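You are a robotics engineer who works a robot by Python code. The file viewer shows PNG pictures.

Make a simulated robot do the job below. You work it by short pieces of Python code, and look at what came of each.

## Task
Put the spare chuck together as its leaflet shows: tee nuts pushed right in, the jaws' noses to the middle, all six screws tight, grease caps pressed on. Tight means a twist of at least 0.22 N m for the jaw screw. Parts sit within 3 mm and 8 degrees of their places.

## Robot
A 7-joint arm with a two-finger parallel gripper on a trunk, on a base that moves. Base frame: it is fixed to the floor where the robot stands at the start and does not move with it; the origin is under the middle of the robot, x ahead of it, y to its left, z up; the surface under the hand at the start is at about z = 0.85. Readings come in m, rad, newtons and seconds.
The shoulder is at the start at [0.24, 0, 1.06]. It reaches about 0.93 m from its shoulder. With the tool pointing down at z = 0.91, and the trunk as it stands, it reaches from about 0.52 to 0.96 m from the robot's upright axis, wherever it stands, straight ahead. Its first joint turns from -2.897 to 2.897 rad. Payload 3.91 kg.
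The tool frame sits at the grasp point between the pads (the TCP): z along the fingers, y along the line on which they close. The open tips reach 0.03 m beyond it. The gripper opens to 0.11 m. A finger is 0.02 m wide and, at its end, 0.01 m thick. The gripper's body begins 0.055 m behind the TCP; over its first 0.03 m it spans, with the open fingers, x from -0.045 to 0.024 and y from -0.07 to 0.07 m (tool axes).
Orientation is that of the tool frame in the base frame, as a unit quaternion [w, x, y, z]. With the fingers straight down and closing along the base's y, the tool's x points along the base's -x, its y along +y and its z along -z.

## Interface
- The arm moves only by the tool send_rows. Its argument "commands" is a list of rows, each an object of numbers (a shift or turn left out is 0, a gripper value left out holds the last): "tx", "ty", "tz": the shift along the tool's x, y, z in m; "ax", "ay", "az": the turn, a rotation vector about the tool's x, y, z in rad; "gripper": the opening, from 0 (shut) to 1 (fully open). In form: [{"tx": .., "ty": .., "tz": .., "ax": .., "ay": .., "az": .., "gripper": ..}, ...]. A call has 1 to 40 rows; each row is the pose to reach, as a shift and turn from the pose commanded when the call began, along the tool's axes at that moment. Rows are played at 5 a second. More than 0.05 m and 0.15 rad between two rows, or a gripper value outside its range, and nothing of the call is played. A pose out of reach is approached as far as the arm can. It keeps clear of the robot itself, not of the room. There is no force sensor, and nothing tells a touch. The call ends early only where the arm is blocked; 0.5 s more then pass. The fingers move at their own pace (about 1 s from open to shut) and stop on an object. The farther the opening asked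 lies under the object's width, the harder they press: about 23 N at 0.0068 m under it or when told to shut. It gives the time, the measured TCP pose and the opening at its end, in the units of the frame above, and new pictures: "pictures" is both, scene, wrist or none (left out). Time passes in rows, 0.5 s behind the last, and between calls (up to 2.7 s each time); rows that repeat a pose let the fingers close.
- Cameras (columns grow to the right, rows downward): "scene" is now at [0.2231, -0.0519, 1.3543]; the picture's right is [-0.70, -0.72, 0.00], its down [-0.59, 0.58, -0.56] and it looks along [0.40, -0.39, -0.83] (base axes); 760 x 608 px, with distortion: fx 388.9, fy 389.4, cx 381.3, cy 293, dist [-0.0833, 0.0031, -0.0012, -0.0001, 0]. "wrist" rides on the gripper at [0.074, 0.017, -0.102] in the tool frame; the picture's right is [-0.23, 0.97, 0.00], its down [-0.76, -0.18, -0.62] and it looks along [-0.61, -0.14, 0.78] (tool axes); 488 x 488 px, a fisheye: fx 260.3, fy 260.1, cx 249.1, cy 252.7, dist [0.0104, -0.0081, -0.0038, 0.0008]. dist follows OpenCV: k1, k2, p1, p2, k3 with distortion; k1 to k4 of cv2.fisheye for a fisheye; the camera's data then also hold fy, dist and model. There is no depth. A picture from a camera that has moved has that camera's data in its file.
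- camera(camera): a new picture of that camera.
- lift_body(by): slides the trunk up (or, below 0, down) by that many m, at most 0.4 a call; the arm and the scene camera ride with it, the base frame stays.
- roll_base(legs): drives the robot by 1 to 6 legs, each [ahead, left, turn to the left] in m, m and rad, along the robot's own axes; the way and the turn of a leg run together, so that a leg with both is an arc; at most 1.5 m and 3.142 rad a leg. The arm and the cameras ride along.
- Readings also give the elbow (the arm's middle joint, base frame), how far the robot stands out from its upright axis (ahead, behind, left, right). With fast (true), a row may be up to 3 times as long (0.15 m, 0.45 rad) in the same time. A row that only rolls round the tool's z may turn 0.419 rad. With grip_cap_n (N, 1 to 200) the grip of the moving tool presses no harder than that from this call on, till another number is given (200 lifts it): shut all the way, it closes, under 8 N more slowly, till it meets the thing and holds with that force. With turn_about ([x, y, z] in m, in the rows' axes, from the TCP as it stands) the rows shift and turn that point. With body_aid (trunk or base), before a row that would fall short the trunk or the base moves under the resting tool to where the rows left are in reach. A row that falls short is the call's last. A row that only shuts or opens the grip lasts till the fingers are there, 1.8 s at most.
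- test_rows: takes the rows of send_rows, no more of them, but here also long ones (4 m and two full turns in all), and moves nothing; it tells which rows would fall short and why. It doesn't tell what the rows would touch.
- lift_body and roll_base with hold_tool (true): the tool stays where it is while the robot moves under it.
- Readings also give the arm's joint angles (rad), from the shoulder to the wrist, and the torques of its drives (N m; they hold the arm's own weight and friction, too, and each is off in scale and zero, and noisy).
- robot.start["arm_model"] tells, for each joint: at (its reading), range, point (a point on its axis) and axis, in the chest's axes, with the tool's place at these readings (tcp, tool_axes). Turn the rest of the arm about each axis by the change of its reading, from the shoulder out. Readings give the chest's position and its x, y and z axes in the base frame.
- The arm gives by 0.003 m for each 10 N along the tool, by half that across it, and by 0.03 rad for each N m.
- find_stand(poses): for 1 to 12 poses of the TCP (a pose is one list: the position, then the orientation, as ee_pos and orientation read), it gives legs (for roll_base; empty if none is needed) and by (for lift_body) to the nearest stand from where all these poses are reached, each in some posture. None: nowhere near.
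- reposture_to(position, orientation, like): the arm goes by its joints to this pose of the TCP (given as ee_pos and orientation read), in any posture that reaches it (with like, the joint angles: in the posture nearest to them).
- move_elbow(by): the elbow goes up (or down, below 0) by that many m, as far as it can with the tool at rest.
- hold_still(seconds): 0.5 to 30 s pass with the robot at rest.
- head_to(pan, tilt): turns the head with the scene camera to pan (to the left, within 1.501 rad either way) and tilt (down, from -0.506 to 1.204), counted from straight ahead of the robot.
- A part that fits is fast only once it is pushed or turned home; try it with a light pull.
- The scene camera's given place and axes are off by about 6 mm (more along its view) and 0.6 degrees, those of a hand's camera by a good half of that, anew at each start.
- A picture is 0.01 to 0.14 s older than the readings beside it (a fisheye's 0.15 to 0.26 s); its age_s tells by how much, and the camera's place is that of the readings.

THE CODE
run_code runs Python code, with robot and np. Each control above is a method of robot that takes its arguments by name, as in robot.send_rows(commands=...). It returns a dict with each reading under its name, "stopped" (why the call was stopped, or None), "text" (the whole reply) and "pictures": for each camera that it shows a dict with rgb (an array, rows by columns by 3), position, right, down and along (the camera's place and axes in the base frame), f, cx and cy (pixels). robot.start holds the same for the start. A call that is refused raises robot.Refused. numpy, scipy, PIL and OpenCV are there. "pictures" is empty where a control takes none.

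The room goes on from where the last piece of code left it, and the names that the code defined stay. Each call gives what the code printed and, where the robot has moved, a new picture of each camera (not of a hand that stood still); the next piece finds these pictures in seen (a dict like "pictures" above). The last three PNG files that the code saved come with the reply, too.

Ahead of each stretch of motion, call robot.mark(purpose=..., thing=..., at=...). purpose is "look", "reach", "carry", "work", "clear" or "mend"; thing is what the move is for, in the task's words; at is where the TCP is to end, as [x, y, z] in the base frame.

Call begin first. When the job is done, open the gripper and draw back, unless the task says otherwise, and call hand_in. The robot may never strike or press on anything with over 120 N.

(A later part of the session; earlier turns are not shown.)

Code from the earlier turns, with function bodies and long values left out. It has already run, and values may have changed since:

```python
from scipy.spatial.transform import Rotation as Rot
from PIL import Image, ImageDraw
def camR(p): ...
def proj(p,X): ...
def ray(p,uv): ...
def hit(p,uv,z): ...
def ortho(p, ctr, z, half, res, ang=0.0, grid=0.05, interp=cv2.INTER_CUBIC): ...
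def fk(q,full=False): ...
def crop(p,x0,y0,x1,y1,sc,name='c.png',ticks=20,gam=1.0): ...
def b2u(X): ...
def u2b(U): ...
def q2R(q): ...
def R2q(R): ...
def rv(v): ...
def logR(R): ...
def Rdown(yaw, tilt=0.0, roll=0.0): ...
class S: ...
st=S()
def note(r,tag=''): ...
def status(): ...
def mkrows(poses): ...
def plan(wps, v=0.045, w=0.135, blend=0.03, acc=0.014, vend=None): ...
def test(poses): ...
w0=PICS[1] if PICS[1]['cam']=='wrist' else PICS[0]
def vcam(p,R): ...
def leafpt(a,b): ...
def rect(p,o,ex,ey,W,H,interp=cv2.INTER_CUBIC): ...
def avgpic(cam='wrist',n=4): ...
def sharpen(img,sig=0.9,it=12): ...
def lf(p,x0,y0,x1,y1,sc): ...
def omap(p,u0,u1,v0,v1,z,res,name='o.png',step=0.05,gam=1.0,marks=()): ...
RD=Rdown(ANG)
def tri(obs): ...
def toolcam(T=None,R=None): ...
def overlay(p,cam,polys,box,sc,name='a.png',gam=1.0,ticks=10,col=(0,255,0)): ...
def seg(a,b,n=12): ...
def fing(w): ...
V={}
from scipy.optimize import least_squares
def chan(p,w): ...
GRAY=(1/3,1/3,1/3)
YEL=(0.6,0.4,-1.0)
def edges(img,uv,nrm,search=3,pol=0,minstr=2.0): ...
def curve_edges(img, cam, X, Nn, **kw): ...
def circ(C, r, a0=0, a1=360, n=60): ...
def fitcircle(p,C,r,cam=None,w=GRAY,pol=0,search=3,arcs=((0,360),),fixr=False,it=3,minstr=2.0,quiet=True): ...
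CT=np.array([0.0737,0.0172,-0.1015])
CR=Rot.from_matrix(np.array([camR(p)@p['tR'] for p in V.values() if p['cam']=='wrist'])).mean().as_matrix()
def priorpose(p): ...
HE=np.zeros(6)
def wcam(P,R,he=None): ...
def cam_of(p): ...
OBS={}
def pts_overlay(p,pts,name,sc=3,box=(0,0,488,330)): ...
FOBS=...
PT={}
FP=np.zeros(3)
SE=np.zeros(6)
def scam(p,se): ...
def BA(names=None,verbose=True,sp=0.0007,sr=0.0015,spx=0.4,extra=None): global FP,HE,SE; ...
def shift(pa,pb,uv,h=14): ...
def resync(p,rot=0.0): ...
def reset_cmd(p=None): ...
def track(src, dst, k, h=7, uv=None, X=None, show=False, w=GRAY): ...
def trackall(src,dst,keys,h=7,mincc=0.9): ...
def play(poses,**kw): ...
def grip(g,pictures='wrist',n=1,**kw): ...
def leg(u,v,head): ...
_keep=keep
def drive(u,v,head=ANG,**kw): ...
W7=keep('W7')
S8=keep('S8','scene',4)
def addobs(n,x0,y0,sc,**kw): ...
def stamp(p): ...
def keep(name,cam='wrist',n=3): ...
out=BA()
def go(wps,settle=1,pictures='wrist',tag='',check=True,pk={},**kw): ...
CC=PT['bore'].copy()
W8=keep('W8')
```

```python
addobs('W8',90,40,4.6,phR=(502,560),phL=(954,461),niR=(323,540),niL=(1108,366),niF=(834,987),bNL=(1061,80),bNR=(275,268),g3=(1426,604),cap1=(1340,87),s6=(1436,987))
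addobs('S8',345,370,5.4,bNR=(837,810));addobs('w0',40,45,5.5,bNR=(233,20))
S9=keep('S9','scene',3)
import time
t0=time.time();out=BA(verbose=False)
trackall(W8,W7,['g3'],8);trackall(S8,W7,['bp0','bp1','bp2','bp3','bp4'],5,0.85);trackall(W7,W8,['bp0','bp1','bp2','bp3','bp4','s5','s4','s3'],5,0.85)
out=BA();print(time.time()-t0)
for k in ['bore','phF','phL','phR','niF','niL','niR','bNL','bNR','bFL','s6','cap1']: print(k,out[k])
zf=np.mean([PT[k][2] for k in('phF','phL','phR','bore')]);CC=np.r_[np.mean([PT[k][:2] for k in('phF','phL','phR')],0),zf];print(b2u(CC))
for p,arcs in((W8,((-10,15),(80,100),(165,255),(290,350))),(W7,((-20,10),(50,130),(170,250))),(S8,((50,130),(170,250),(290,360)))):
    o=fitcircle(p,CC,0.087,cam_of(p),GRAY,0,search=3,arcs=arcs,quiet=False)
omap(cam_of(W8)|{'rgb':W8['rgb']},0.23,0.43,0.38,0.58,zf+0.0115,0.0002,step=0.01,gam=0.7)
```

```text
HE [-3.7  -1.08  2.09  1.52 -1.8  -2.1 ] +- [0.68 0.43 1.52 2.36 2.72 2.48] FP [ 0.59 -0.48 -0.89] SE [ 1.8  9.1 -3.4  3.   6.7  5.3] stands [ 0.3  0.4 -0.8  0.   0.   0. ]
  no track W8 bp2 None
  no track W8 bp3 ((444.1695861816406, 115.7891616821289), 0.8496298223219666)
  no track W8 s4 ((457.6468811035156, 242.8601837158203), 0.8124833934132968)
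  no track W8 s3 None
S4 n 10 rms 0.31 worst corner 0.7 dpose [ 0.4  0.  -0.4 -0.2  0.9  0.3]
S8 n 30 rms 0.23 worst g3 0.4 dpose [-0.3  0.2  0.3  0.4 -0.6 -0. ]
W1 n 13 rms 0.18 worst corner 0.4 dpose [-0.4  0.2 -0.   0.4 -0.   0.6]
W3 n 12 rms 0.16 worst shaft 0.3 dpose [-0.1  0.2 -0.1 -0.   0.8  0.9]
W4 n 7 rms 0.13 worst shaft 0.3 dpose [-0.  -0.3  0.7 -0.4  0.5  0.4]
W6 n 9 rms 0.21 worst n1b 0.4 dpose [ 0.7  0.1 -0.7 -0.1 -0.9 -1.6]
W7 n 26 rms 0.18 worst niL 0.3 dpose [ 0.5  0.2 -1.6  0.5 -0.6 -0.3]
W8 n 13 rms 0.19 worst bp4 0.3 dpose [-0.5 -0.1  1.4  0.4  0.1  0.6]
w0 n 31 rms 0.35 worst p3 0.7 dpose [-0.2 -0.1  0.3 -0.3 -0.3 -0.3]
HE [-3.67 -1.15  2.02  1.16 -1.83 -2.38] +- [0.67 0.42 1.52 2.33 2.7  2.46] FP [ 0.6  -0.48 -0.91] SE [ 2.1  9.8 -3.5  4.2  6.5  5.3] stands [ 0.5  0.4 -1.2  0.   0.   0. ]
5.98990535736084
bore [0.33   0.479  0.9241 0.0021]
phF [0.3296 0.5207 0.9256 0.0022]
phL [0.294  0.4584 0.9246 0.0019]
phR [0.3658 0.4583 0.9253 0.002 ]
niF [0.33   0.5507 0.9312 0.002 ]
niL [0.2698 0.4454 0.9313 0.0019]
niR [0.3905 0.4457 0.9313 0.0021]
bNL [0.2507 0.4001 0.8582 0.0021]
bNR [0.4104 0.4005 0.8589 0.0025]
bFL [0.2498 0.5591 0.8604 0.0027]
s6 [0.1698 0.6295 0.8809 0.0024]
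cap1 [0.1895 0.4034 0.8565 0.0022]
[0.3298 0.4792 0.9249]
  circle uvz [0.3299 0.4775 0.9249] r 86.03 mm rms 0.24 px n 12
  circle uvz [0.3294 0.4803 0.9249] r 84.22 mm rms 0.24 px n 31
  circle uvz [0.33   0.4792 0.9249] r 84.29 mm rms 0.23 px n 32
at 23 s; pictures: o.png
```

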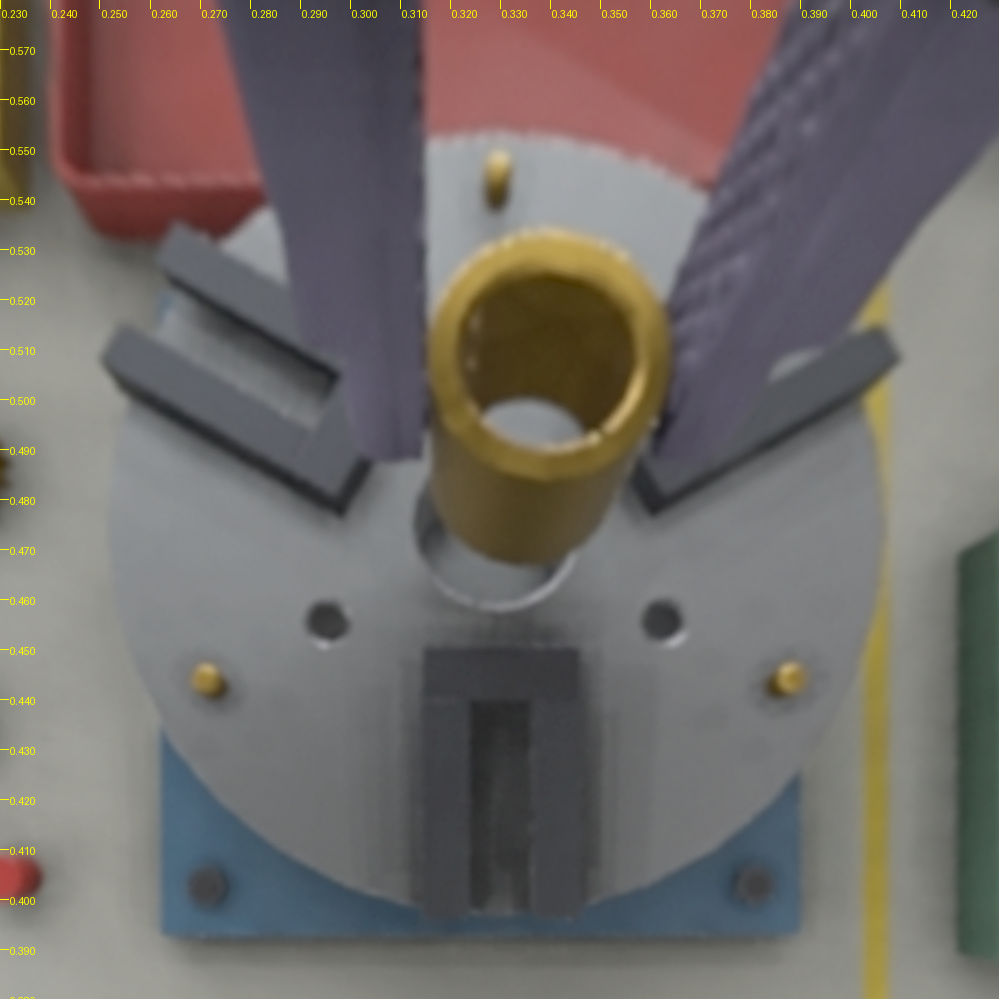

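```python
from scipy.optimize._numdiff import approx_derivative, group_columns
LEVEL=[['phF','phL','phR','bore'],['niF','niL','niR'],['bNL','bNR','bFL','bFR'],['s1','s2','s3','s4','s5','s6'],['p1','p2','p3'],['h%d'%i for i in range(1,9)],['bp%d'%i for i in range(5)],['n1a','n1b']]
SIG={}
def BA(names=None,verbose=True,sp=0.0007,sr=0.0015,spx=0.3,extra=None):
    global HE,FP,SE
    ob={k:v for k,v in OBS.items() if names is None or k[0] in names}
    cnt={}
    for (n,k) in ob: cnt[k]=cnt.get(k,0)+1
    ob={k:v for k,v in ob.items() if cnt[k[1]]>=2}
    pn=sorted({k[0] for k in ob});kn=sorted({k[1] for k in ob})
    stands=sorted({V[n].get('stand',0) for n in pn});pri={n:priorpose(V[n]) for n in pn if V[n]['cam']=='wrist'}
    X0=np.array([PT[k] if k in PT else tri([(cam_of(V[n]),uv) for (n,kk),uv in ob.items() if kk==k])[0] for k in kn])
    per={n:([kn.index(k) for (nn,k) in ob if nn==n],np.array([uv for (nn,k),uv in ob.items() if nn==n]),np.array([SIG.get((nn,k),spx) for (nn,k) in ob if nn==n])) for n in pn}
    i0=15+3*len(stands);i1=i0+6*len(pn)
    def pose(x,j,n):
        d=x[i0+6*j:i0+6*j+6];P,R=pri[n];s=x[15+3*stands.index(V[n].get('stand',0)):][:3];b=np.r_[V[n]['base'][:2],0]
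        Rz=rv([0,0,s[2]]);return Rz@(P-b)+b+np.r_[s[:2],0]+d[:3],rv(d[3:])@Rz@R
    def cam1(x,j,n): return wcam(*pose(x,j,n),x[:6]) if V[n]['cam']=='wrist' else scam(V[n],x[6:12]+x[i0+6*j:i0+6*j+6]*3)
    rob=lambda r:np.sign(r)*np.sqrt(8*(np.sqrt(1+r*r/4)-1))
    def rpic(x,j,n,c=None): 
        X=x[i1:].reshape(-1,3);return rob(((proj(c or cam1(x,j,n),X[per[n][0]])-per[n][1])/per[n][2][:,None]).ravel())
    lev=[[kn.index(k) for k in g if k in kn] for g in LEVEL];lev=[g for g in lev if len(g)>1]
    mult=np.array([V[n].get('loose',1.0) for n in pn])[:,None]
    def rrest(x):
        X=x[i1:].reshape(-1,3);tc=wcam(np.zeros(3),np.eye(3),x[:6])
        r=[rob(((proj(tc,np.array([[sx*(0.01+x[13]),sy*(w/2+x[12]),0.03+x[14]] for w,sy,sx,uv in FOBS]))-np.array([f[3] for f in FOBS]))/0.6).ravel())]
        r+=[x[:3]/0.003,x[3:6]/0.005,x[6:9]/0.006,x[9:12]/0.01,x[12:15]/0.0015,(x[i0:i1].reshape(-1,6)/([sp]*3+[sr]*3)/mult).ravel()]
        for j,s in enumerate(stands): r.append(x[15+3*j:18+3*j]/(1e-5 if s==1 else 0.003))
        for g in lev: r.append((X[g,2]-X[g,2].mean())/0.0001)
        if extra: r.append(extra(dict(zip(kn,X))))
        return np.concatenate(r)
    x=np.r_[HE,SE,FP,np.zeros(i1-15),X0.ravel()];h=1e-6
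    for it in range(12):
        H=np.zeros((len(x),len(x)));g=np.zeros(len(x))
        for j,n in enumerate(pn):
            c=cam1(x,j,n);r0=rpic(x,j,n,c);J=np.zeros((len(r0),len(x)));si=15+3*stands.index(V[n].get('stand',0))
            for i in (list(range(6))+[si,si+1,si+2] if V[n]['cam']=='wrist' else list(range(6,12)))+list(range(i0+6*j,i0+6*j+6)):
                y=x.copy();y[i]+=h;J[:,i]=(rpic(y,j,n)-r0)/h
            for a in range(3):
                y=x.copy();y[i1+a::3]+=h;d=(rpic(y,j,n,c)-r0)/h
                for m,k in enumerate(per[n][0]): J[2*m:2*m+2,i1+3*k+a]=d[2*m:2*m+2]
            H+=J.T@J;g+=J.T@r0
        r0=rrest(x)
        if it%4==0:
            Jr=np.zeros((len(r0),len(x)))
            for i in range(len(x)):
                y=x.copy();y[i]+=h;Jr[:,i]=(rrest(y)-r0)/h
        H+=Jr.T@Jr;g+=Jr.T@r0;dx=-np.linalg.solve(H+np.eye(len(x))*1e2,g);x=x+dx*(0.6 if it<8 else 0.4)
    HE=x[:6].copy();SE=x[6:12].copy();FP=x[12:15].copy();sd=np.sqrt(np.diag(np.linalg.inv(H)));X=x[i1:].reshape(-1,3)
    for k,q in zip(kn,X): PT[k]=q
    for j,n in enumerate(pn):
        c=cam1(x,j,n)
        if V[n]['cam']=='wrist': V[n]['pose']=pose(x,j,n)
        else: V[n]['fit']=c
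        e=proj(c,X[per[n][0]])-per[n][1];en=np.linalg.norm(e,axis=1)
        if verbose is True or (verbose and n in verbose): print(n,'n',len(e),'rms %.2f'%np.sqrt((en**2).mean()),'worst',kn[per[n][0][en.argmax()]],'%.1f'%en.max(),'dpose',np.round(x[i0+6*j:i0+6*j+6]*1e3,1))
    print('HE',np.round(HE*1e3,2),'+-',np.round(sd[:6]*1e3,2),'FP',np.round(FP*1e3,2),'stands',np.round(x[15:i0]*1e3,1),'laststep %.3f'%(np.abs(dx).max()*1e3))
    return {k:np.round(np.r_[b2u(q),sd[i1+3*i+2]],4) for i,(k,q) in enumerate(zip(kn,X))}
W7['loose']=4
t0=time.time();out=BA();print(time.time()-t0)
for k in ['bore','phF','phL','phR','niF','niL','niR','bNL','bNR','bFL','s6','cap1','bush','n1a','h1','h2']: print(k,out[k])
for n in ('W7','W8'):
    p=V[n];R2=camR(p).T@CR;print(n,b2u(p['tp']),b2u(p['position']-R2@CT),b2u(p['cp']),b2u(p['pose'][0]))
```

```text
S4 n 10 rms 0.29 worst corner 0.7 dpose [ 0.5 -0.2 -0.5  0.   0.5  0.9]
S8 n 30 rms 0.24 worst bFL 0.5 dpose [-0.5  0.5  0.3  0.1 -0.  -0.4]
W1 n 13 rms 0.17 worst corner 0.3 dpose [-0.3  0.2 -0.1  0.3 -0.1  0.7]
W3 n 12 rms 0.15 worst h1 0.2 dpose [-0.1  0.2 -0.2  0.5  0.2  0.9]
W4 n 7 rms 0.12 worst shaft 0.2 dpose [-0.1 -0.3  0.6 -0.2  0.3  0.8]
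W6 n 9 rms 0.23 worst n1b 0.4 dpose [ 0.6 -0.  -0.5 -0.2 -0.9 -2.4]
W7 n 26 rms 0.19 worst phR 0.4 dpose [ 2.6  0.5 -3.5  3.2  1.9 -1.2]
W8 n 13 rms 0.16 worst phR 0.3 dpose [-0.2 -0.   0.2  0.1  0.5  0.8]
w0 n 31 rms 0.36 worst p3 0.9 dpose [-0.1 -0.1  0.2  0.  -0.4 -0.5]
HE [-3.86 -1.19  2.28  1.17 -1.2  -2.53] +- [0.62 0.37 1.52 1.85 2.08 2.61] FP [ 0.54 -0.5  -0.8 ] stands [ 1.4  1.8 -1.  -0.  -0.   0. ] laststep 0.002
1.0591542720794678
bore [0.3295 0.4798 0.921  0.0021]
phF [0.33   0.5224 0.921  0.0021]
phL [0.2936 0.4593 0.921  0.0021]
phR [0.3664 0.4593 0.921  0.0021]
niF [0.3299 0.5524 0.9276 0.0021]
niL [0.2691 0.4462 0.9276 0.0021]
niR [0.3911 0.4465 0.9276 0.0021]
bNL [0.2499 0.4002 0.8544 0.0024]
bNR [0.4114 0.4007 0.8544 0.0024]
bFL [0.2495 0.5613 0.8544 0.0024]
s6 [0.1685 0.6311 0.8776 0.0025]
cap1 [0.1882 0.4035 0.8526 0.0024]
bush [-0.518   0.5492  0.8818  0.002 ]
n1a [-0.5637  0.453   0.8606  0.0021]
h1 [-0.4305  0.4777  0.9082  0.0017]
h2 [-0.3294  0.4778  0.9083  0.0017]
W7 [0.1635 0.5344 1.0404] [0.1636 0.5341 1.0399] [0.1635 0.5343 1.0402] [0.1614 0.5359 1.0367]
W8 [0.3339 0.4781 1.0052] [0.3331 0.478  1.0045] [0.3301 0.4785 1.005 ] [0.3325 0.4781 1.0051]
at 23 s; pictures: none, as the robot has not moved
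```

```python
W7['loose']=2;out=BA(verbose=False)
def toolframe_cam(p):
    # a camera in a frame where the tool is at the origin, pointing down, with yaw ANG
    return wcam(np.zeros(3),RD)
def intool(X): return RD.T@np.asarray(X)
tc=toolframe_cam(W8)
for zt in (0.017,0.019,0.021):
    print('z',zt)
    o=fitcircle(W8,[0,0,-zt],0.017,tc,YEL,-1,arcs=((15,165),),quiet=True);print('  top outer',intool(o['C'])*1e3,o['r']*1e3,o['rms'])
    o=fitcircle(W8,[0,0,-zt],0.01235,tc,GRAY,1,arcs=((0,180),),quiet=True);print('  top inner',intool(o['C'])*1e3,o['r']*1e3,o['rms'])
    o=fitcircle(W8,[0,0,-zt-0.036],0.0165,tc,YEL,-1,arcs=((200,340),),quiet=True);print('  bot outer',intool(o['C'])*1e3,o['r']*1e3,o['rms'])
    o=fitcircle(W8,[0,0,-zt-0.036],0.0123,tc,YEL,1,arcs=((45,135),),fixr=True,quiet=True);print('  bot inner',intool(o['C'])*1e3,o['r']*1e3,o['rms'])
zf=PT['bore'][2];CC=np.r_[np.mean([PT[k][:2] for k in('phF','phL','phR')],0),zf];print(b2u(CC),b2u(PT['bore']),b2u(np.mean([PT[k] for k in('niF','niL','niR')],0)))
o=fitcircle(W8,CC,0.084,cam_of(W8),GRAY,0,search=3,arcs=((-10,15),(80,100),(165,255),(290,350)),quiet=False)
P,R=W8['pose'];print('bore in tool',R.T@(CC-P)*1e3)
overlay(W8,cam_of(W8),[circ(CC,0.0185),circ(P+R@[0,0,0.019],0.017),circ(P+R@[0,0,0.055],0.0165),(circ(P+R@[0,0,0.055],0.0123),(255,0,0))],(200,135,310,255),9,'a.png',0.7)
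```

```text
HE [-3.81 -1.24  2.21  0.77 -1.29 -2.66] +- [0.62 0.36 1.52 1.79 2.06 2.55] FP [ 0.56 -0.49 -0.82] stands [ 0.9  1.1 -1.1  0.   0.   0. ] laststep 0.003
z 0.017
  top outer [ 0.4759  0.0512 17.    ] 16.63445651785797 0.16331506543616808
  top inner [ 0.3259  0.632  17.    ] 12.362633933876431 0.23375291325674205
  bot outer [-0.0702 -0.0846 53.    ] 16.996391600073867 0.2658079156183629
  bot inner [-0.7986 -0.317  53.    ] 12.3 0.18320568438923254
z 0.019
  top outer [-0.7178 -0.2224 19.    ] 16.920550832245123 0.16330182133043208
  top inner [-0.8911  0.365  19.    ] 12.568338725943462 0.23820879970169634
  bot outer [-0.9883 -0.2948 55.    ] 17.219024067782872 0.2661431420098684
  bot inner [-1.8951 -0.5395 55.    ] 12.3 0.19655715070592447
z 0.021
  top outer [-1.9116 -0.4959 21.    ] 17.2066836565952 0.1632363141742864
  top inner [-1.9881  0.1185 21.    ] 12.811597665115315 0.23102618396755759
  bot outer [-1.9144 -0.5064 57.    ] 17.446808353266093 0.2712697110133175
  bot inner [-3.0038 -0.722  57.    ] 12.3 0.26997896762330204
[0.33   0.4798 0.9224] [0.3296 0.4793 0.9224] [0.3301 0.4812 0.929 ]
  circle uvz [0.3302 0.4804 0.9224] r 84.16 mm rms 0.35 px n 31
bore in tool [-1.7046  2.6998 83.1981]
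at 23 s; pictures: a.png
```

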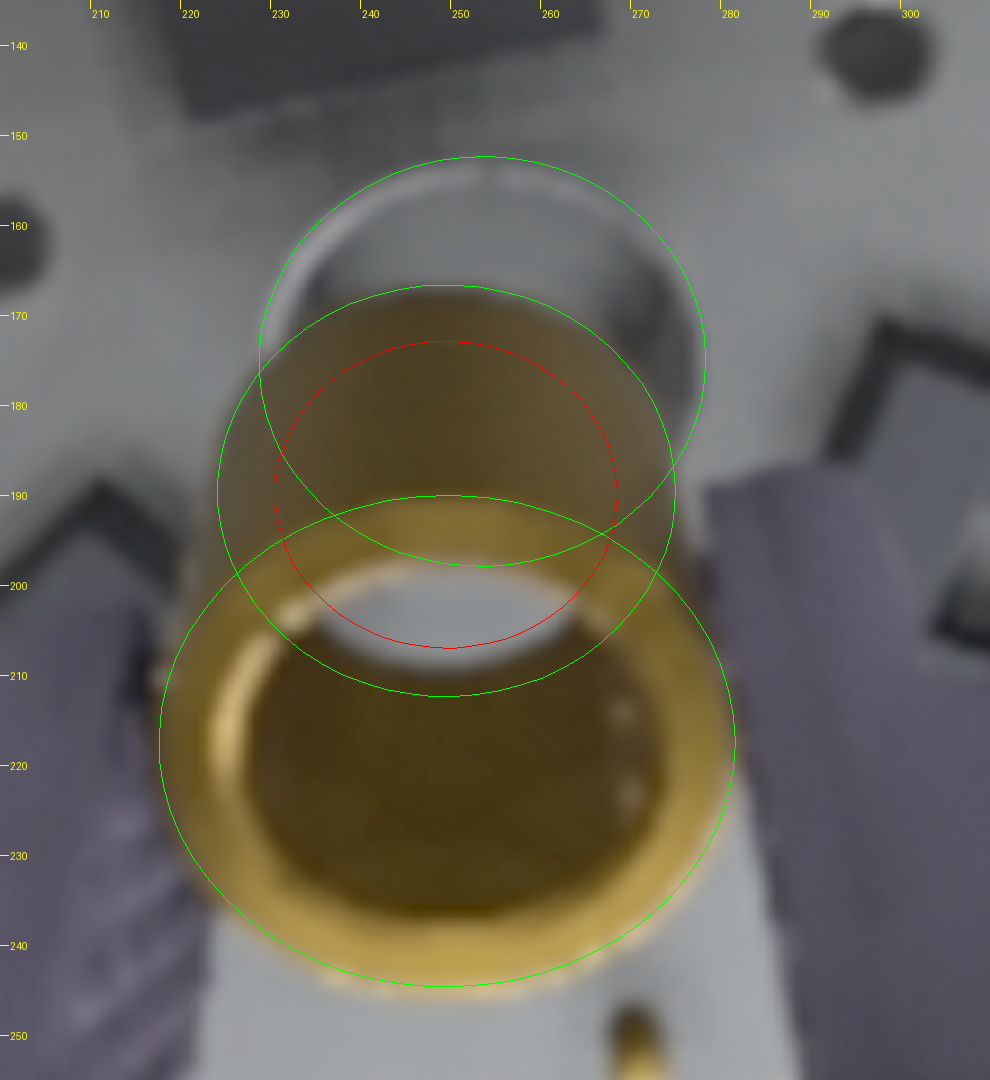

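```python
print(resync(W8,1.0))
r=go([(np.r_[CC[:2],0.9825]+RD@[0.0005,0.0002,0],RD,None,0.015)],acc=0.008);status()
W9=keep('W9');S10=keep('S10','scene',3)
trackall(W8,W9,['phL','phR','niL','niR','niF','bNL','bNR','g3','cap1','s6'],8,0.85)
out=BA(verbose=['W7','W8','W9'])
def chuckC():
    zf=PT['bore'][2];return np.r_[np.mean([PT[k][:2] for k in('phF','phL','phR')],0),zf]
CC=chuckC();P,R=W9['pose'];print(b2u(CC),'bore in tool',R.T@(CC-P)*1e3)
a=overlay(W9,cam_of(W9),[circ(CC,0.018)],(200,145,310,255),7,None,0.7)
b=overlay(S10,S8['fit'],[circ(CC,0.018),(circ(P+R@[0,0,0.054],0.017),(255,0,0))],(405,420,460,475),14,None,0.7)
def side(*ims,name='a.png'):
    im=Image.new('RGB',(sum(i.width for i in ims),max(i.height for i in ims)));x=0
    for i in ims: im.paste(i,(x,0));x+=i.width
    im.save(name)
side(a,b)
```

```text
[-0.0021 -0.0016  0.0006]
t 23.9 stopped None | uvz [0.3296 0.4795 0.9816] err mm [ 0.2  0.  -0.9] rot mrad [-2.6 -1.2 -4.6] w 0.0335 
 q [-0.684  1.864  1.382  2.107  1.227  1.576  1.702] base [-0.2055, -0.0416, -0.723] chest z 1.0618 elbow [-0.0232  0.4011  1.1731]
  no track W9 s6 None
W7 n 26 rms 0.19 worst phR 0.4 dpose [ 1.7 -0.  -2.6  1.8  1.1 -0. ]
W8 n 13 rms 0.17 worst phR 0.3 dpose [-0.2 -0.5  1.  -0.1  0.3  1.6]
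W9 n 9 rms 0.12 worst niR 0.2 dpose [-0.2  0.6 -0.4  0.1 -0.1 -1.2]
HE [-3.81 -1.22  2.2   0.98 -1.23 -2.8 ] +- [0.62 0.36 1.52 1.75 2.01 2.53] FP [ 0.56 -0.49 -0.81] stands [ 0.7  0.5 -0.5  0.   0.   0. ] laststep 0.002
[0.3302 0.4803 0.9229] bore in tool [-1.2091 -0.768  58.6811]
at 24 s; pictures: scene, wrist, a.png
```

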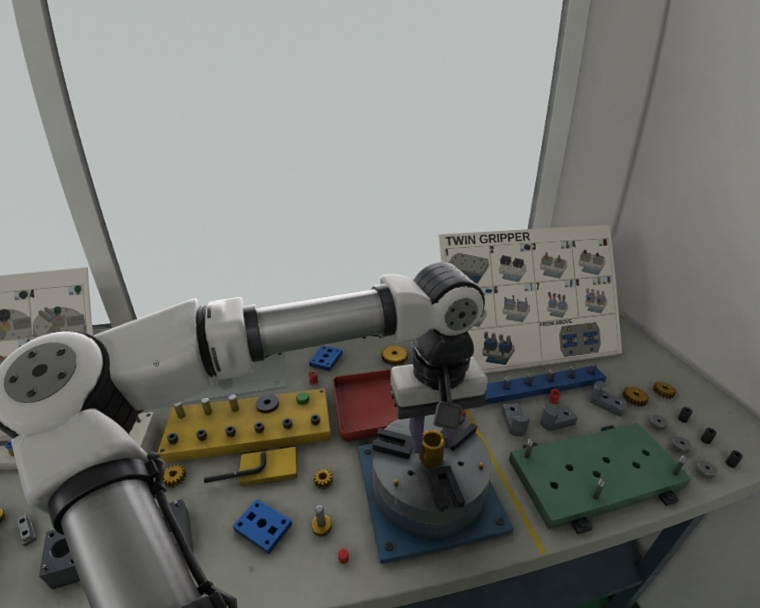

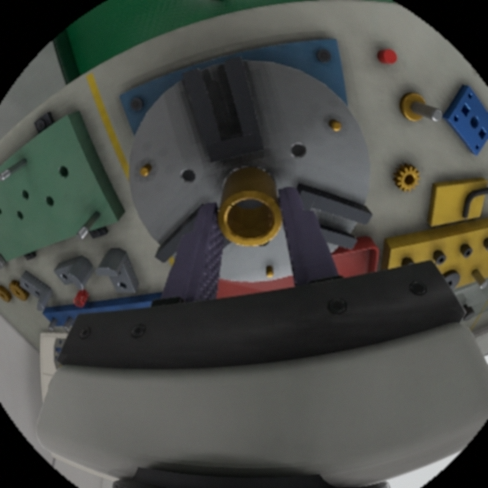

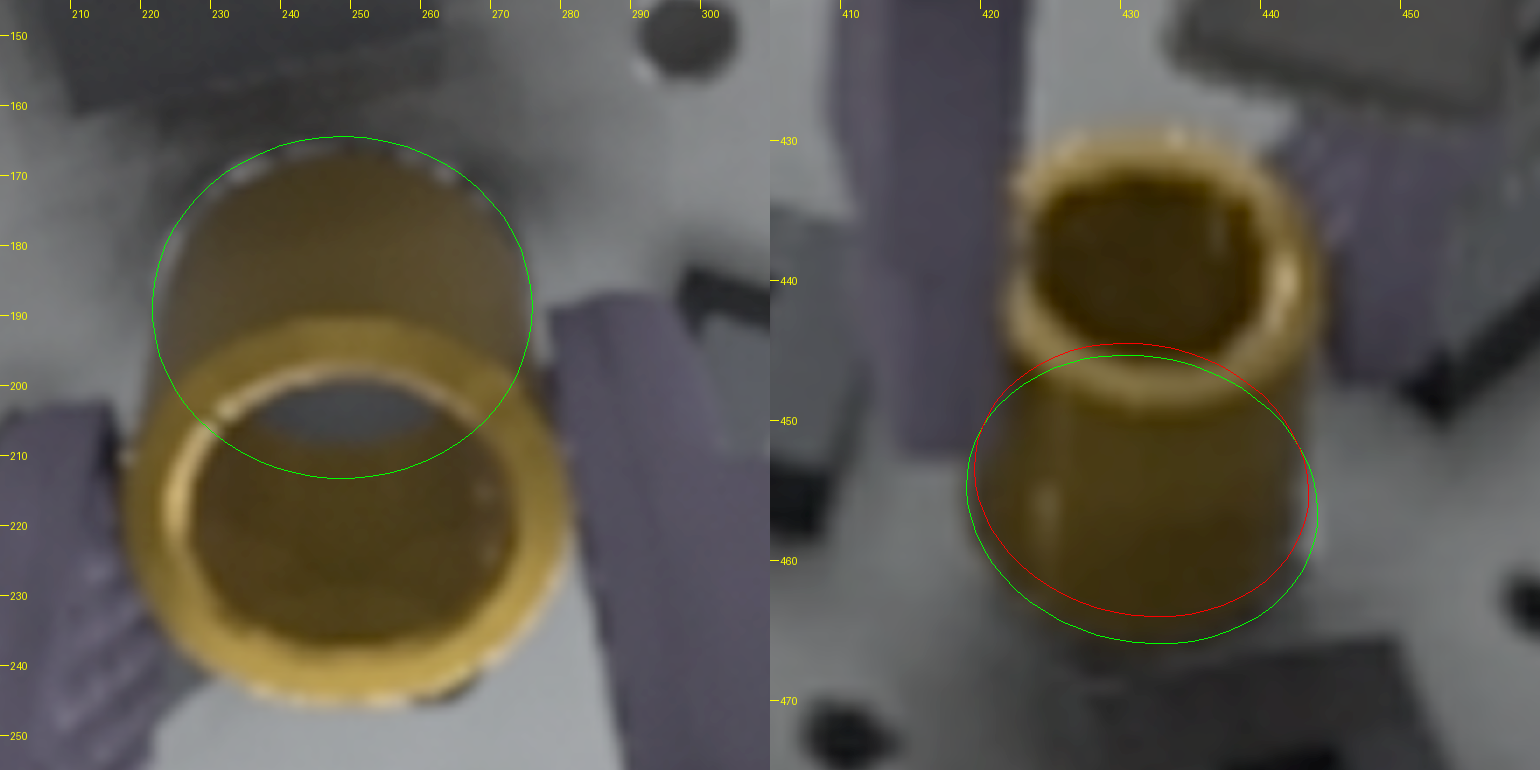

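```python
print(resync(W9,0.5));print(st.last['joint torques'])
xy=np.r_[CC[:2],0]+RD@[0.0005,0.0002,0]
r=go([(xy+[0,0,0.979],RD,None,0.004),(xy+[0,0,0.9675],RD,None,0.004)],acc=0.004,blend=0.002);status();print(r['joint torques'])
W10=keep('W10')
trackall(W9,W10,['phL','phR','niL','niR','niF','bNL','bNR','g3','cap1'],8,0.85)
out=BA(verbose=['W9','W10']);CC=chuckC();P,R=W10['pose'];print(b2u(CC),b2u(P),'bore in tool',R.T@(CC-P)*1e3)
o=fitcircle(W10,[0,0,-0.0185],0.017,toolframe_cam(W10),YEL,-1,arcs=((15,165),));print('top outer',intool(o['C'])*1e3,o['r']*1e3,o['rms'])
```

```text
[-0.      0.0006 -0.001 ]
[0.02, 10.9, -9.26, -2.23, 0.01, 0.11, 0.1]
t 24.9 stopped None | uvz [0.3299 0.4801 0.9778] err mm [ 0.3 -0.1 10.3] rot mrad [ 3.  -3.3 -4.6] w 0.0333 
 q [-0.677  1.859  1.398  2.1    1.236  1.574  1.702] base [-0.2055, -0.0416, -0.723] chest z 1.0626 elbow [-0.0237  0.4032  1.1714]
[-0.14, 7.81, -0.85, -0.19, -0.05, 0.56, 0.15]
W10 n 9 rms 0.14 worst cap1 0.2 dpose [ 0.6  0.   0.5 -0.3  0.4  0.1]
W9 n 9 rms 0.10 worst niR 0.1 dpose [-0.5  0.6 -0.7  0.2 -0.3 -1.2]
HE [-3.83 -1.21  2.22  1.03 -1.17 -2.7 ] +- [0.62 0.36 1.52 1.74 1.99 2.53] FP [ 0.56 -0.49 -0.8 ] stands [ 0.6  0.7 -0.6  0.   0.   0. ] laststep 0.002
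[0.3305 0.4802 0.9223] [0.3293 0.4804 0.9745] bore in tool [ 0.2636 -1.2885 52.1815]
top outer [-0.4215 -0.3017 18.5   ] 17.077670811805874 0.3331370451667235
at 25 s; pictures: scene, wrist
```

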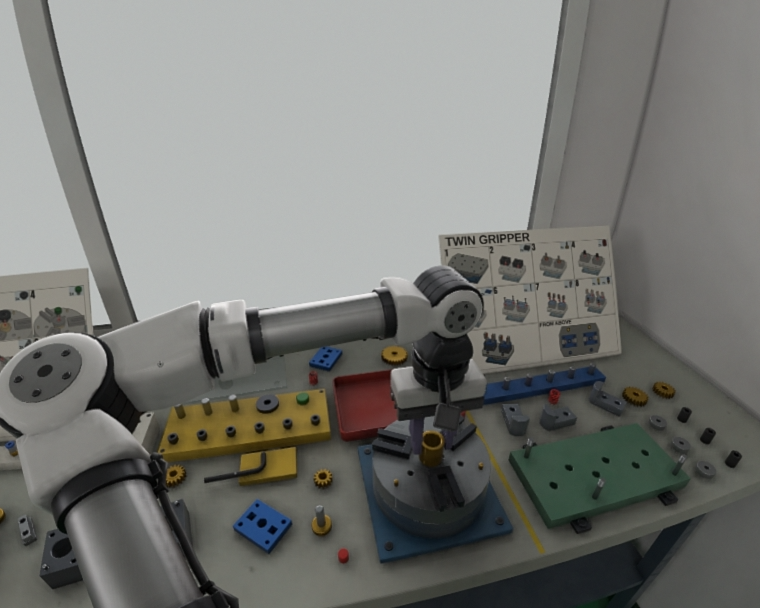

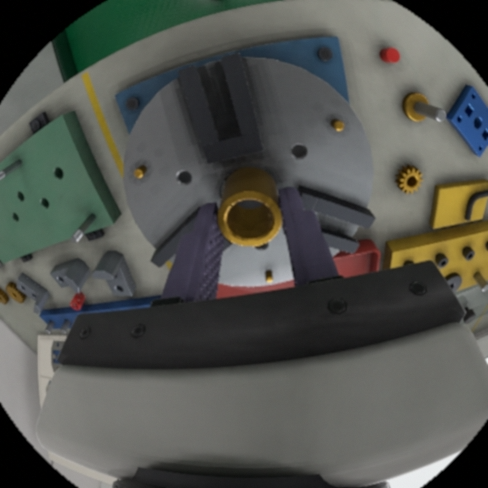

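```python
def priorpose(p):
    R2=camR(p).T@CR;P2=p['position']-R2@CT
    if np.linalg.norm(p['cp']-(p['tp']+P2)/2)<0.003 and not p.get('contact'):
        return (p['tp']+P2+p['cp'])/3,Rot.from_matrix(np.array([p['tR'],R2,p['cR']])).mean().as_matrix()
    return (p['tp']+P2)/2,Rot.from_matrix(np.array([p['tR'],R2])).mean().as_matrix()
def jac(q=None):
    q=st.q if q is None else q
    P,A,pts,axs=fk(q,True);h=st.last['robot x, y, heading'][2];Rz=rv([0,0,h])
    return np.vstack([(Rz@np.cross(axs,P-pts).T),Rz@axs.T])
def force(t0,t1,at=0.05):
    J=jac();r=st.R@[0,0,at];Jp=J[:3]+np.cross(J[3:].T,r).T
    wgt=np.array([1,1,1,1.5,5,5,5.]);F=np.linalg.lstsq(Jp.T*wgt[:,None],-(np.array(t1)-np.array(t0))*wgt,rcond=None)[0]
    return np.round(b2u(F),1)
print('force on tool (u,v,z)',force([0.02,10.9,-9.26,-2.23,0.01,0.11,0.1],st.last['joint torques']))
out=BA(verbose=['W7','W8','W9','W10']);CC=chuckC()
for p in (W9,W10):
    P,R=p['pose'];print(b2u(CC),b2u(P),'bore in tool',R.T@(CC-P)*1e3,logR(R@RD.T)*1e3)
S11=keep('S11','scene',3)
a=overlay(W10,cam_of(W10),[],(200,145,310,255),7,None,0.6)
b=overlay(S11,S8['fit'],[],(405,420,460,475),14,None,0.6)
side(a,b)
```

```text
force on tool (u,v,z) [ 1.8  0.2 21.2]
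W10 n 9 rms 0.16 worst cap1 0.3 dpose [ 0.2 -0.2 -1.5 -1.1  0.8  1.1]
W7 n 26 rms 0.19 worst phR 0.4 dpose [ 1.  -0.4 -2.   1.8  0.9  0.1]
W8 n 13 rms 0.19 worst niL 0.3 dpose [ 0.2  0.   1.7  0.7 -0.   0.5]
W9 n 9 rms 0.10 worst g3 0.1 dpose [-0.6  0.4  0.2  0.4 -0.5 -1.2]
HE [-3.85 -1.17  2.19  1.27 -0.92 -2.69] +- [0.62 0.36 1.52 1.74 1.99 2.53] FP [ 0.56 -0.49 -0.81] stands [ 0.3  0.1 -0.7  0.   0.   0. ] laststep 0.002
[0.3306 0.48   0.9238] [0.3299 0.4788 0.9822] bore in tool [-1.0607 -0.7456 58.4046] [-1.6813 -1.1351 -4.2976]
[0.3306 0.48   0.9238] [0.3296 0.4804 0.9756] bore in tool [ 0.4577 -1.2245 51.829 ] [ 2.2799 -2.086  -2.4516]
at 25 s; pictures: a.png
```

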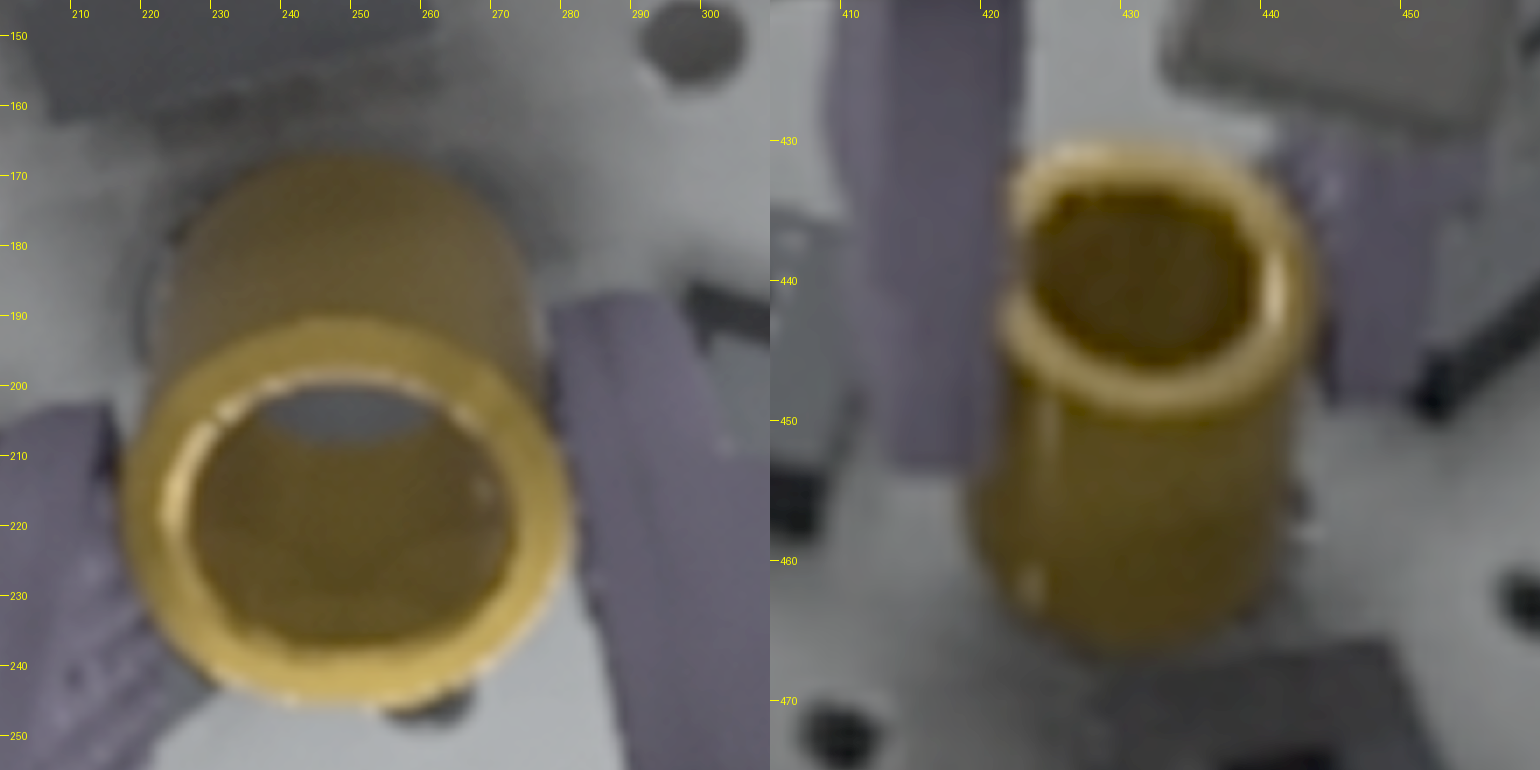

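```python
robot.mark(purpose="mend",thing="brass bush",at=[float(CC[0]),float(CC[1]),0.9675])
p0=st.p.copy();p0[2]=0
d=RD@np.array([0.0002,-0.0013,0])
pp=[(p0+[0,0,0.973],RD,None),(p0+d*0.3+[0,0,0.9765],RD,None),(p0+d+[0,0,0.976],RD,None),(p0+d*1.1+[0,0,0.974],RD,None),(p0+d*1.1+[0,0,0.972],RD,None),(p0+d*1.1+[0,0,0.972],RD,None)]
r=play(pp);status();print(force([0.02,10.9,-9.26,-2.23,0.01,0.11,0.1],st.last['joint torques']))
def locate(p,keys=None,src=None,h=8,mincc=0.85,quiet=False):
    # pose of one picture from known landmarks
    if src is not None: trackall(src,p,keys,h,mincc)
    ks=[k for (n,k) in OBS if n==p['name'] and k in PT];X=np.array([PT[k] for k in ks]);uv=np.array([OBS[(p['name'],k)] for k in ks]);P0,R0=priorpose(p)
    f=lambda x:np.r_[((proj(wcam(P0+x[:3],rv(x[3:])@R0),X)-uv)/0.25).ravel(),x[:3]/0.002,x[3:]/0.003]
    s=least_squares(f,np.zeros(6),x_scale=1e-3,loss='soft_l1',f_scale=1.5);p['pose']=(P0+s.x[:3],rv(s.x[3:])@R0);e=np.linalg.norm(f(s.x)[:-6].reshape(-1,2),axis=1)*0.25
    if not quiet: print('locate',p['name'],'n',len(ks),'rms %.2f max %.2f'%(np.sqrt((e**2).mean()),e.max()),'uvz',b2u(p['pose'][0]),'d',np.round(s.x*1e3,1))
    return p['pose']
LM=['phL','phR','niL','niR','niF','bNL','bNR','g3','cap1']
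W11=keep('W11');W11['contact']=True;P,R=locate(W11,LM,W10);print('bore in tool',R.T@(CC-P)*1e3)
```

```text
t 26.2 stopped None | uvz [0.33   0.4801 0.9777] err mm [1.4 0.7 5.7] rot mrad [ 3.7 -1.4 -4.6] w 0.0337 
 q [-0.677  1.859  1.396  2.1    1.234  1.576  1.703] base [-0.2055, -0.0416, -0.723] chest z 1.0624 elbow [-0.0232  0.4022  1.172 ]
[-0.4  0.2  8.1]
locate W11 n 9 rms 0.19 max 0.28 uvz [0.3295 0.4806 0.9741] d [ 0.4 -0.1 -3.1  0.2  1.1  0.2]
bore in tool [ 0.4942 -1.3352 50.2466]
at 26 s; pictures: scene, wrist
```

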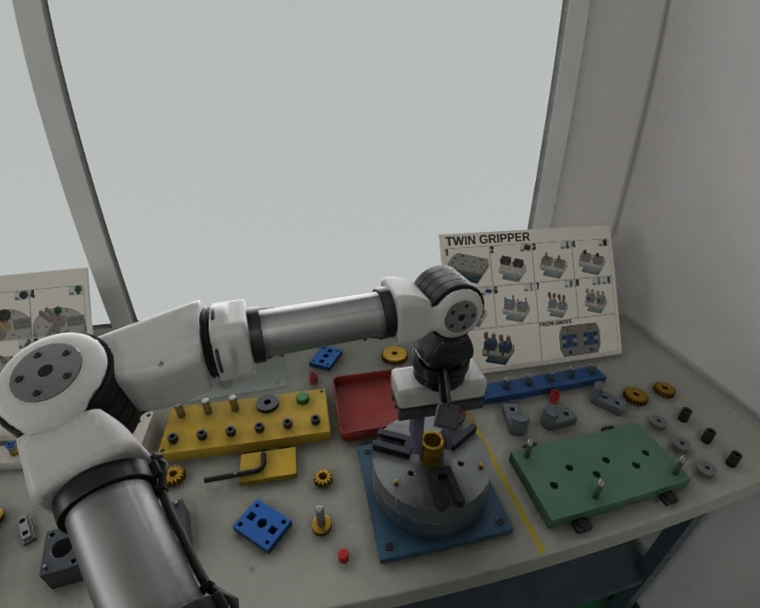

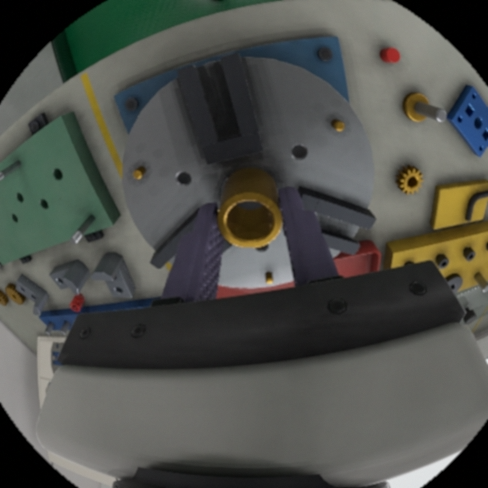

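```python
p0=st.p.copy();p0[2]=0
pp=[(p0+[0,0,0.977],RD,None),(p0+[0,0,0.979],RD,None),(p0+[0,0,0.979],RD,None)]
r=play(pp);status();print(force([0.02,10.9,-9.26,-2.23,0.01,0.11,0.1],st.last['joint torques']))
W12=keep('W12');P,R=locate(W12,LM,W10);print('bore in tool',R.T@(CC-P)*1e3,'cmd',b2u(st.p))
for p in (W8,W9,W10,W11,W12):
    Pf,A=fk(p['q']);Pf=rv([0,0,-0.7255])@Pf+np.array(st.last['chest position']);R2=camR(p).T@CR
    print(p['name'],'vis',b2u(p['pose'][0]),'ee',b2u(p['tp']),'cam',b2u(p['position']-R2@CT),'fk',b2u(Pf),'cmd',b2u(p['cp']))
    for zt in (0.017,):
        o=fitcircle(p,[0,0,-zt],0.017,toolframe_cam(p),YEL,-1,arcs=((15,165),));o2=fitcircle(p,[0,0,-0.053],0.0167,toolframe_cam(p),YEL,-1,arcs=((200,340),),fixr=True);print('    top outer',intool(o['C'])*1e3,o['r']*1e3,'bot',intool(o2['C'])*1e3)
overlay(W12,cam_of(W12),[circ(CC,0.0185)],(200,145,310,255),7,'a.png',0.6)
```

```text
t 27.0 stopped None | uvz [0.33   0.4794 0.9802] err mm [0.9 1.2 1.2] rot mrad [ 2.1  5.6 -8.4] w 0.0337 
 q [-0.677  1.861  1.388  2.096  1.223  1.58   1.703] base [-0.2055, -0.0416, -0.723] chest z 1.0627 elbow [-0.0195  0.3997  1.1719]
[ 0.3  0.  -0.1]
locate W12 n 9 rms 0.13 max 0.20 uvz [0.3302 0.4804 0.9756] d [ 1.3 -0.1 -4.4  1.   1.1 -0. ]
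bore in tool [ 0.1866 -0.4603 51.837 ] cmd [0.3315 0.4795 0.979 ]
W8 vis [0.3334 0.4782 1.0065] ee [0.3339 0.4781 1.0052] cam [0.3331 0.478  1.0045] fk [0.3322 0.4776 1.0063] cmd [0.3301 0.4785 1.005 ]
    top outer [ 0.4857  0.0619 17.    ] 16.636769787944335 bot [ 0.3179 -0.0997 53.    ]
W9 vis [0.3299 0.4788 0.9822] ee [0.3296 0.4795 0.9816] cam [0.3298 0.4797 0.9819] fk [0.328  0.4789 0.9826] cmd [0.3298 0.4793 0.9825]
    top outer [ 0.525   0.0032 17.    ] 16.71102185778617 bot [ 0.3108  0.0429 53.    ]
W10 vis [0.3296 0.4804 0.9756] ee [0.3299 0.4801 0.9778] cam [0.3293 0.4802 0.9766] fk [0.3282 0.4816 0.977 ] cmd [0.33   0.4798 0.9675]
    top outer [ 0.4726 -0.0904 17.    ] 16.863242827241397 bot [ 0.5873 -0.0316 53.    ]
W11 vis [0.3295 0.4806 0.9741] ee [0.33   0.4801 0.9777] cam [0.3293 0.4803 0.9765] fk [0.3282 0.4812 0.9777] cmd [0.3315 0.4795 0.972 ]
    top outer [-0.6047 -0.2972 17.    ] 16.936268431046688 bot [ 0.1332  0.1917 53.    ]
W12 vis [0.3302 0.4804 0.9756] ee [0.33   0.4794 0.9802] cam [0.3314 0.4791 0.9809] fk [0.3289 0.4803 0.9813] cmd [0.3315 0.4795 0.979 ]
    top outer [-0.617  -0.2982 17.    ] 16.904174438322677 bot [ 0.1198  0.166  53.    ]
at 27 s; pictures: scene, wrist, a.png
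```

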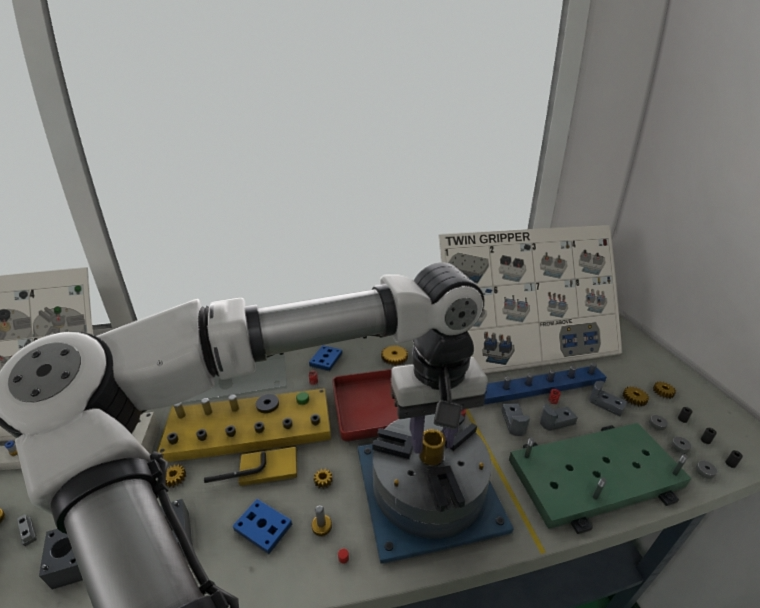

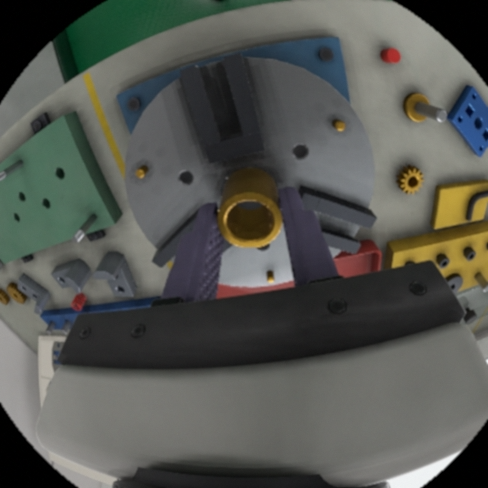

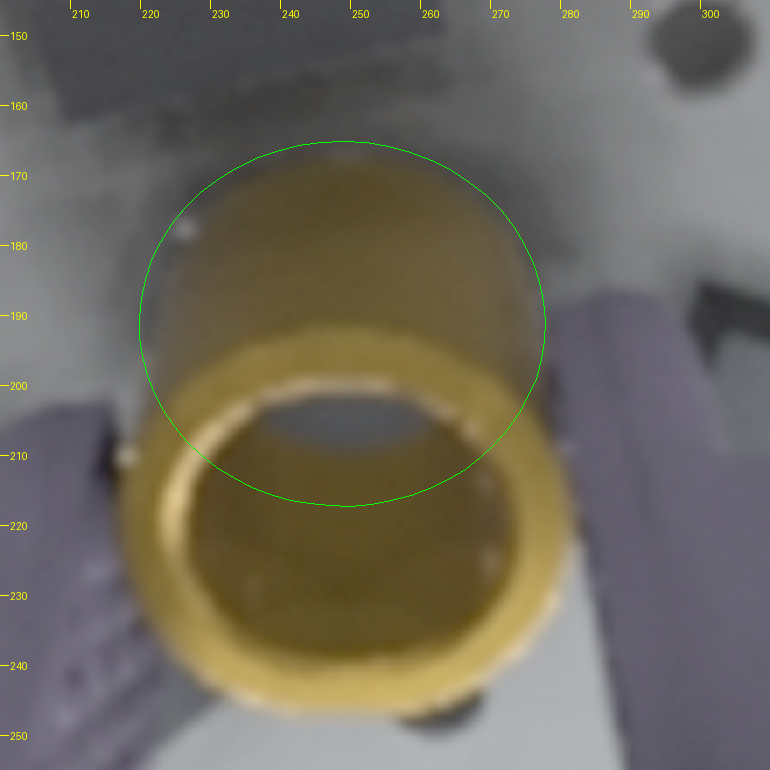

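```python
r=robot.hold_still(seconds=0.5);note(r);status()
W13=keep('W13');P,R=locate(W13,LM,W12);print('bore in tool',R.T@(CC-P)*1e3,'cmd',b2u(st.p),W13['age_s'],W12['age_s'])
o=fitcircle(W13,[0,0,-0.017],0.017,toolframe_cam(p),YEL,-1,arcs=((15,165),));o2=fitcircle(W13,[0,0,-0.053],0.0167,toolframe_cam(p),YEL,-1,arcs=((200,340),),fixr=True);print('    top outer',intool(o['C'])*1e3,o['r']*1e3,'bot',intool(o2['C'])*1e3)
```

```text
t 27.5 stopped None | uvz [0.3301 0.4795 0.9802] err mm [0.9 1.1 1.2] rot mrad [ 3.3  3.  -8.4] w 0.0337 
 q [-0.677  1.861  1.388  2.096  1.225  1.58   1.703] base [-0.2055, -0.0416, -0.723] chest z 1.0627 elbow [-0.0195  0.3997  1.1719]
locate W13 n 9 rms 0.15 max 0.25 uvz [0.3302 0.4804 0.9775] d [ 1.3 -0.1 -2.6  0.1  2.  -0.6]
bore in tool [ 0.1975 -0.4313 53.6975] cmd [0.3315 0.4795 0.979 ] 0.243 0.234
    top outer [-0.6594 -0.2991 17.    ] 16.87498981202562 bot [ 0.1224  0.2015 53.    ]
at 28 s; pictures: scene, wrist
```

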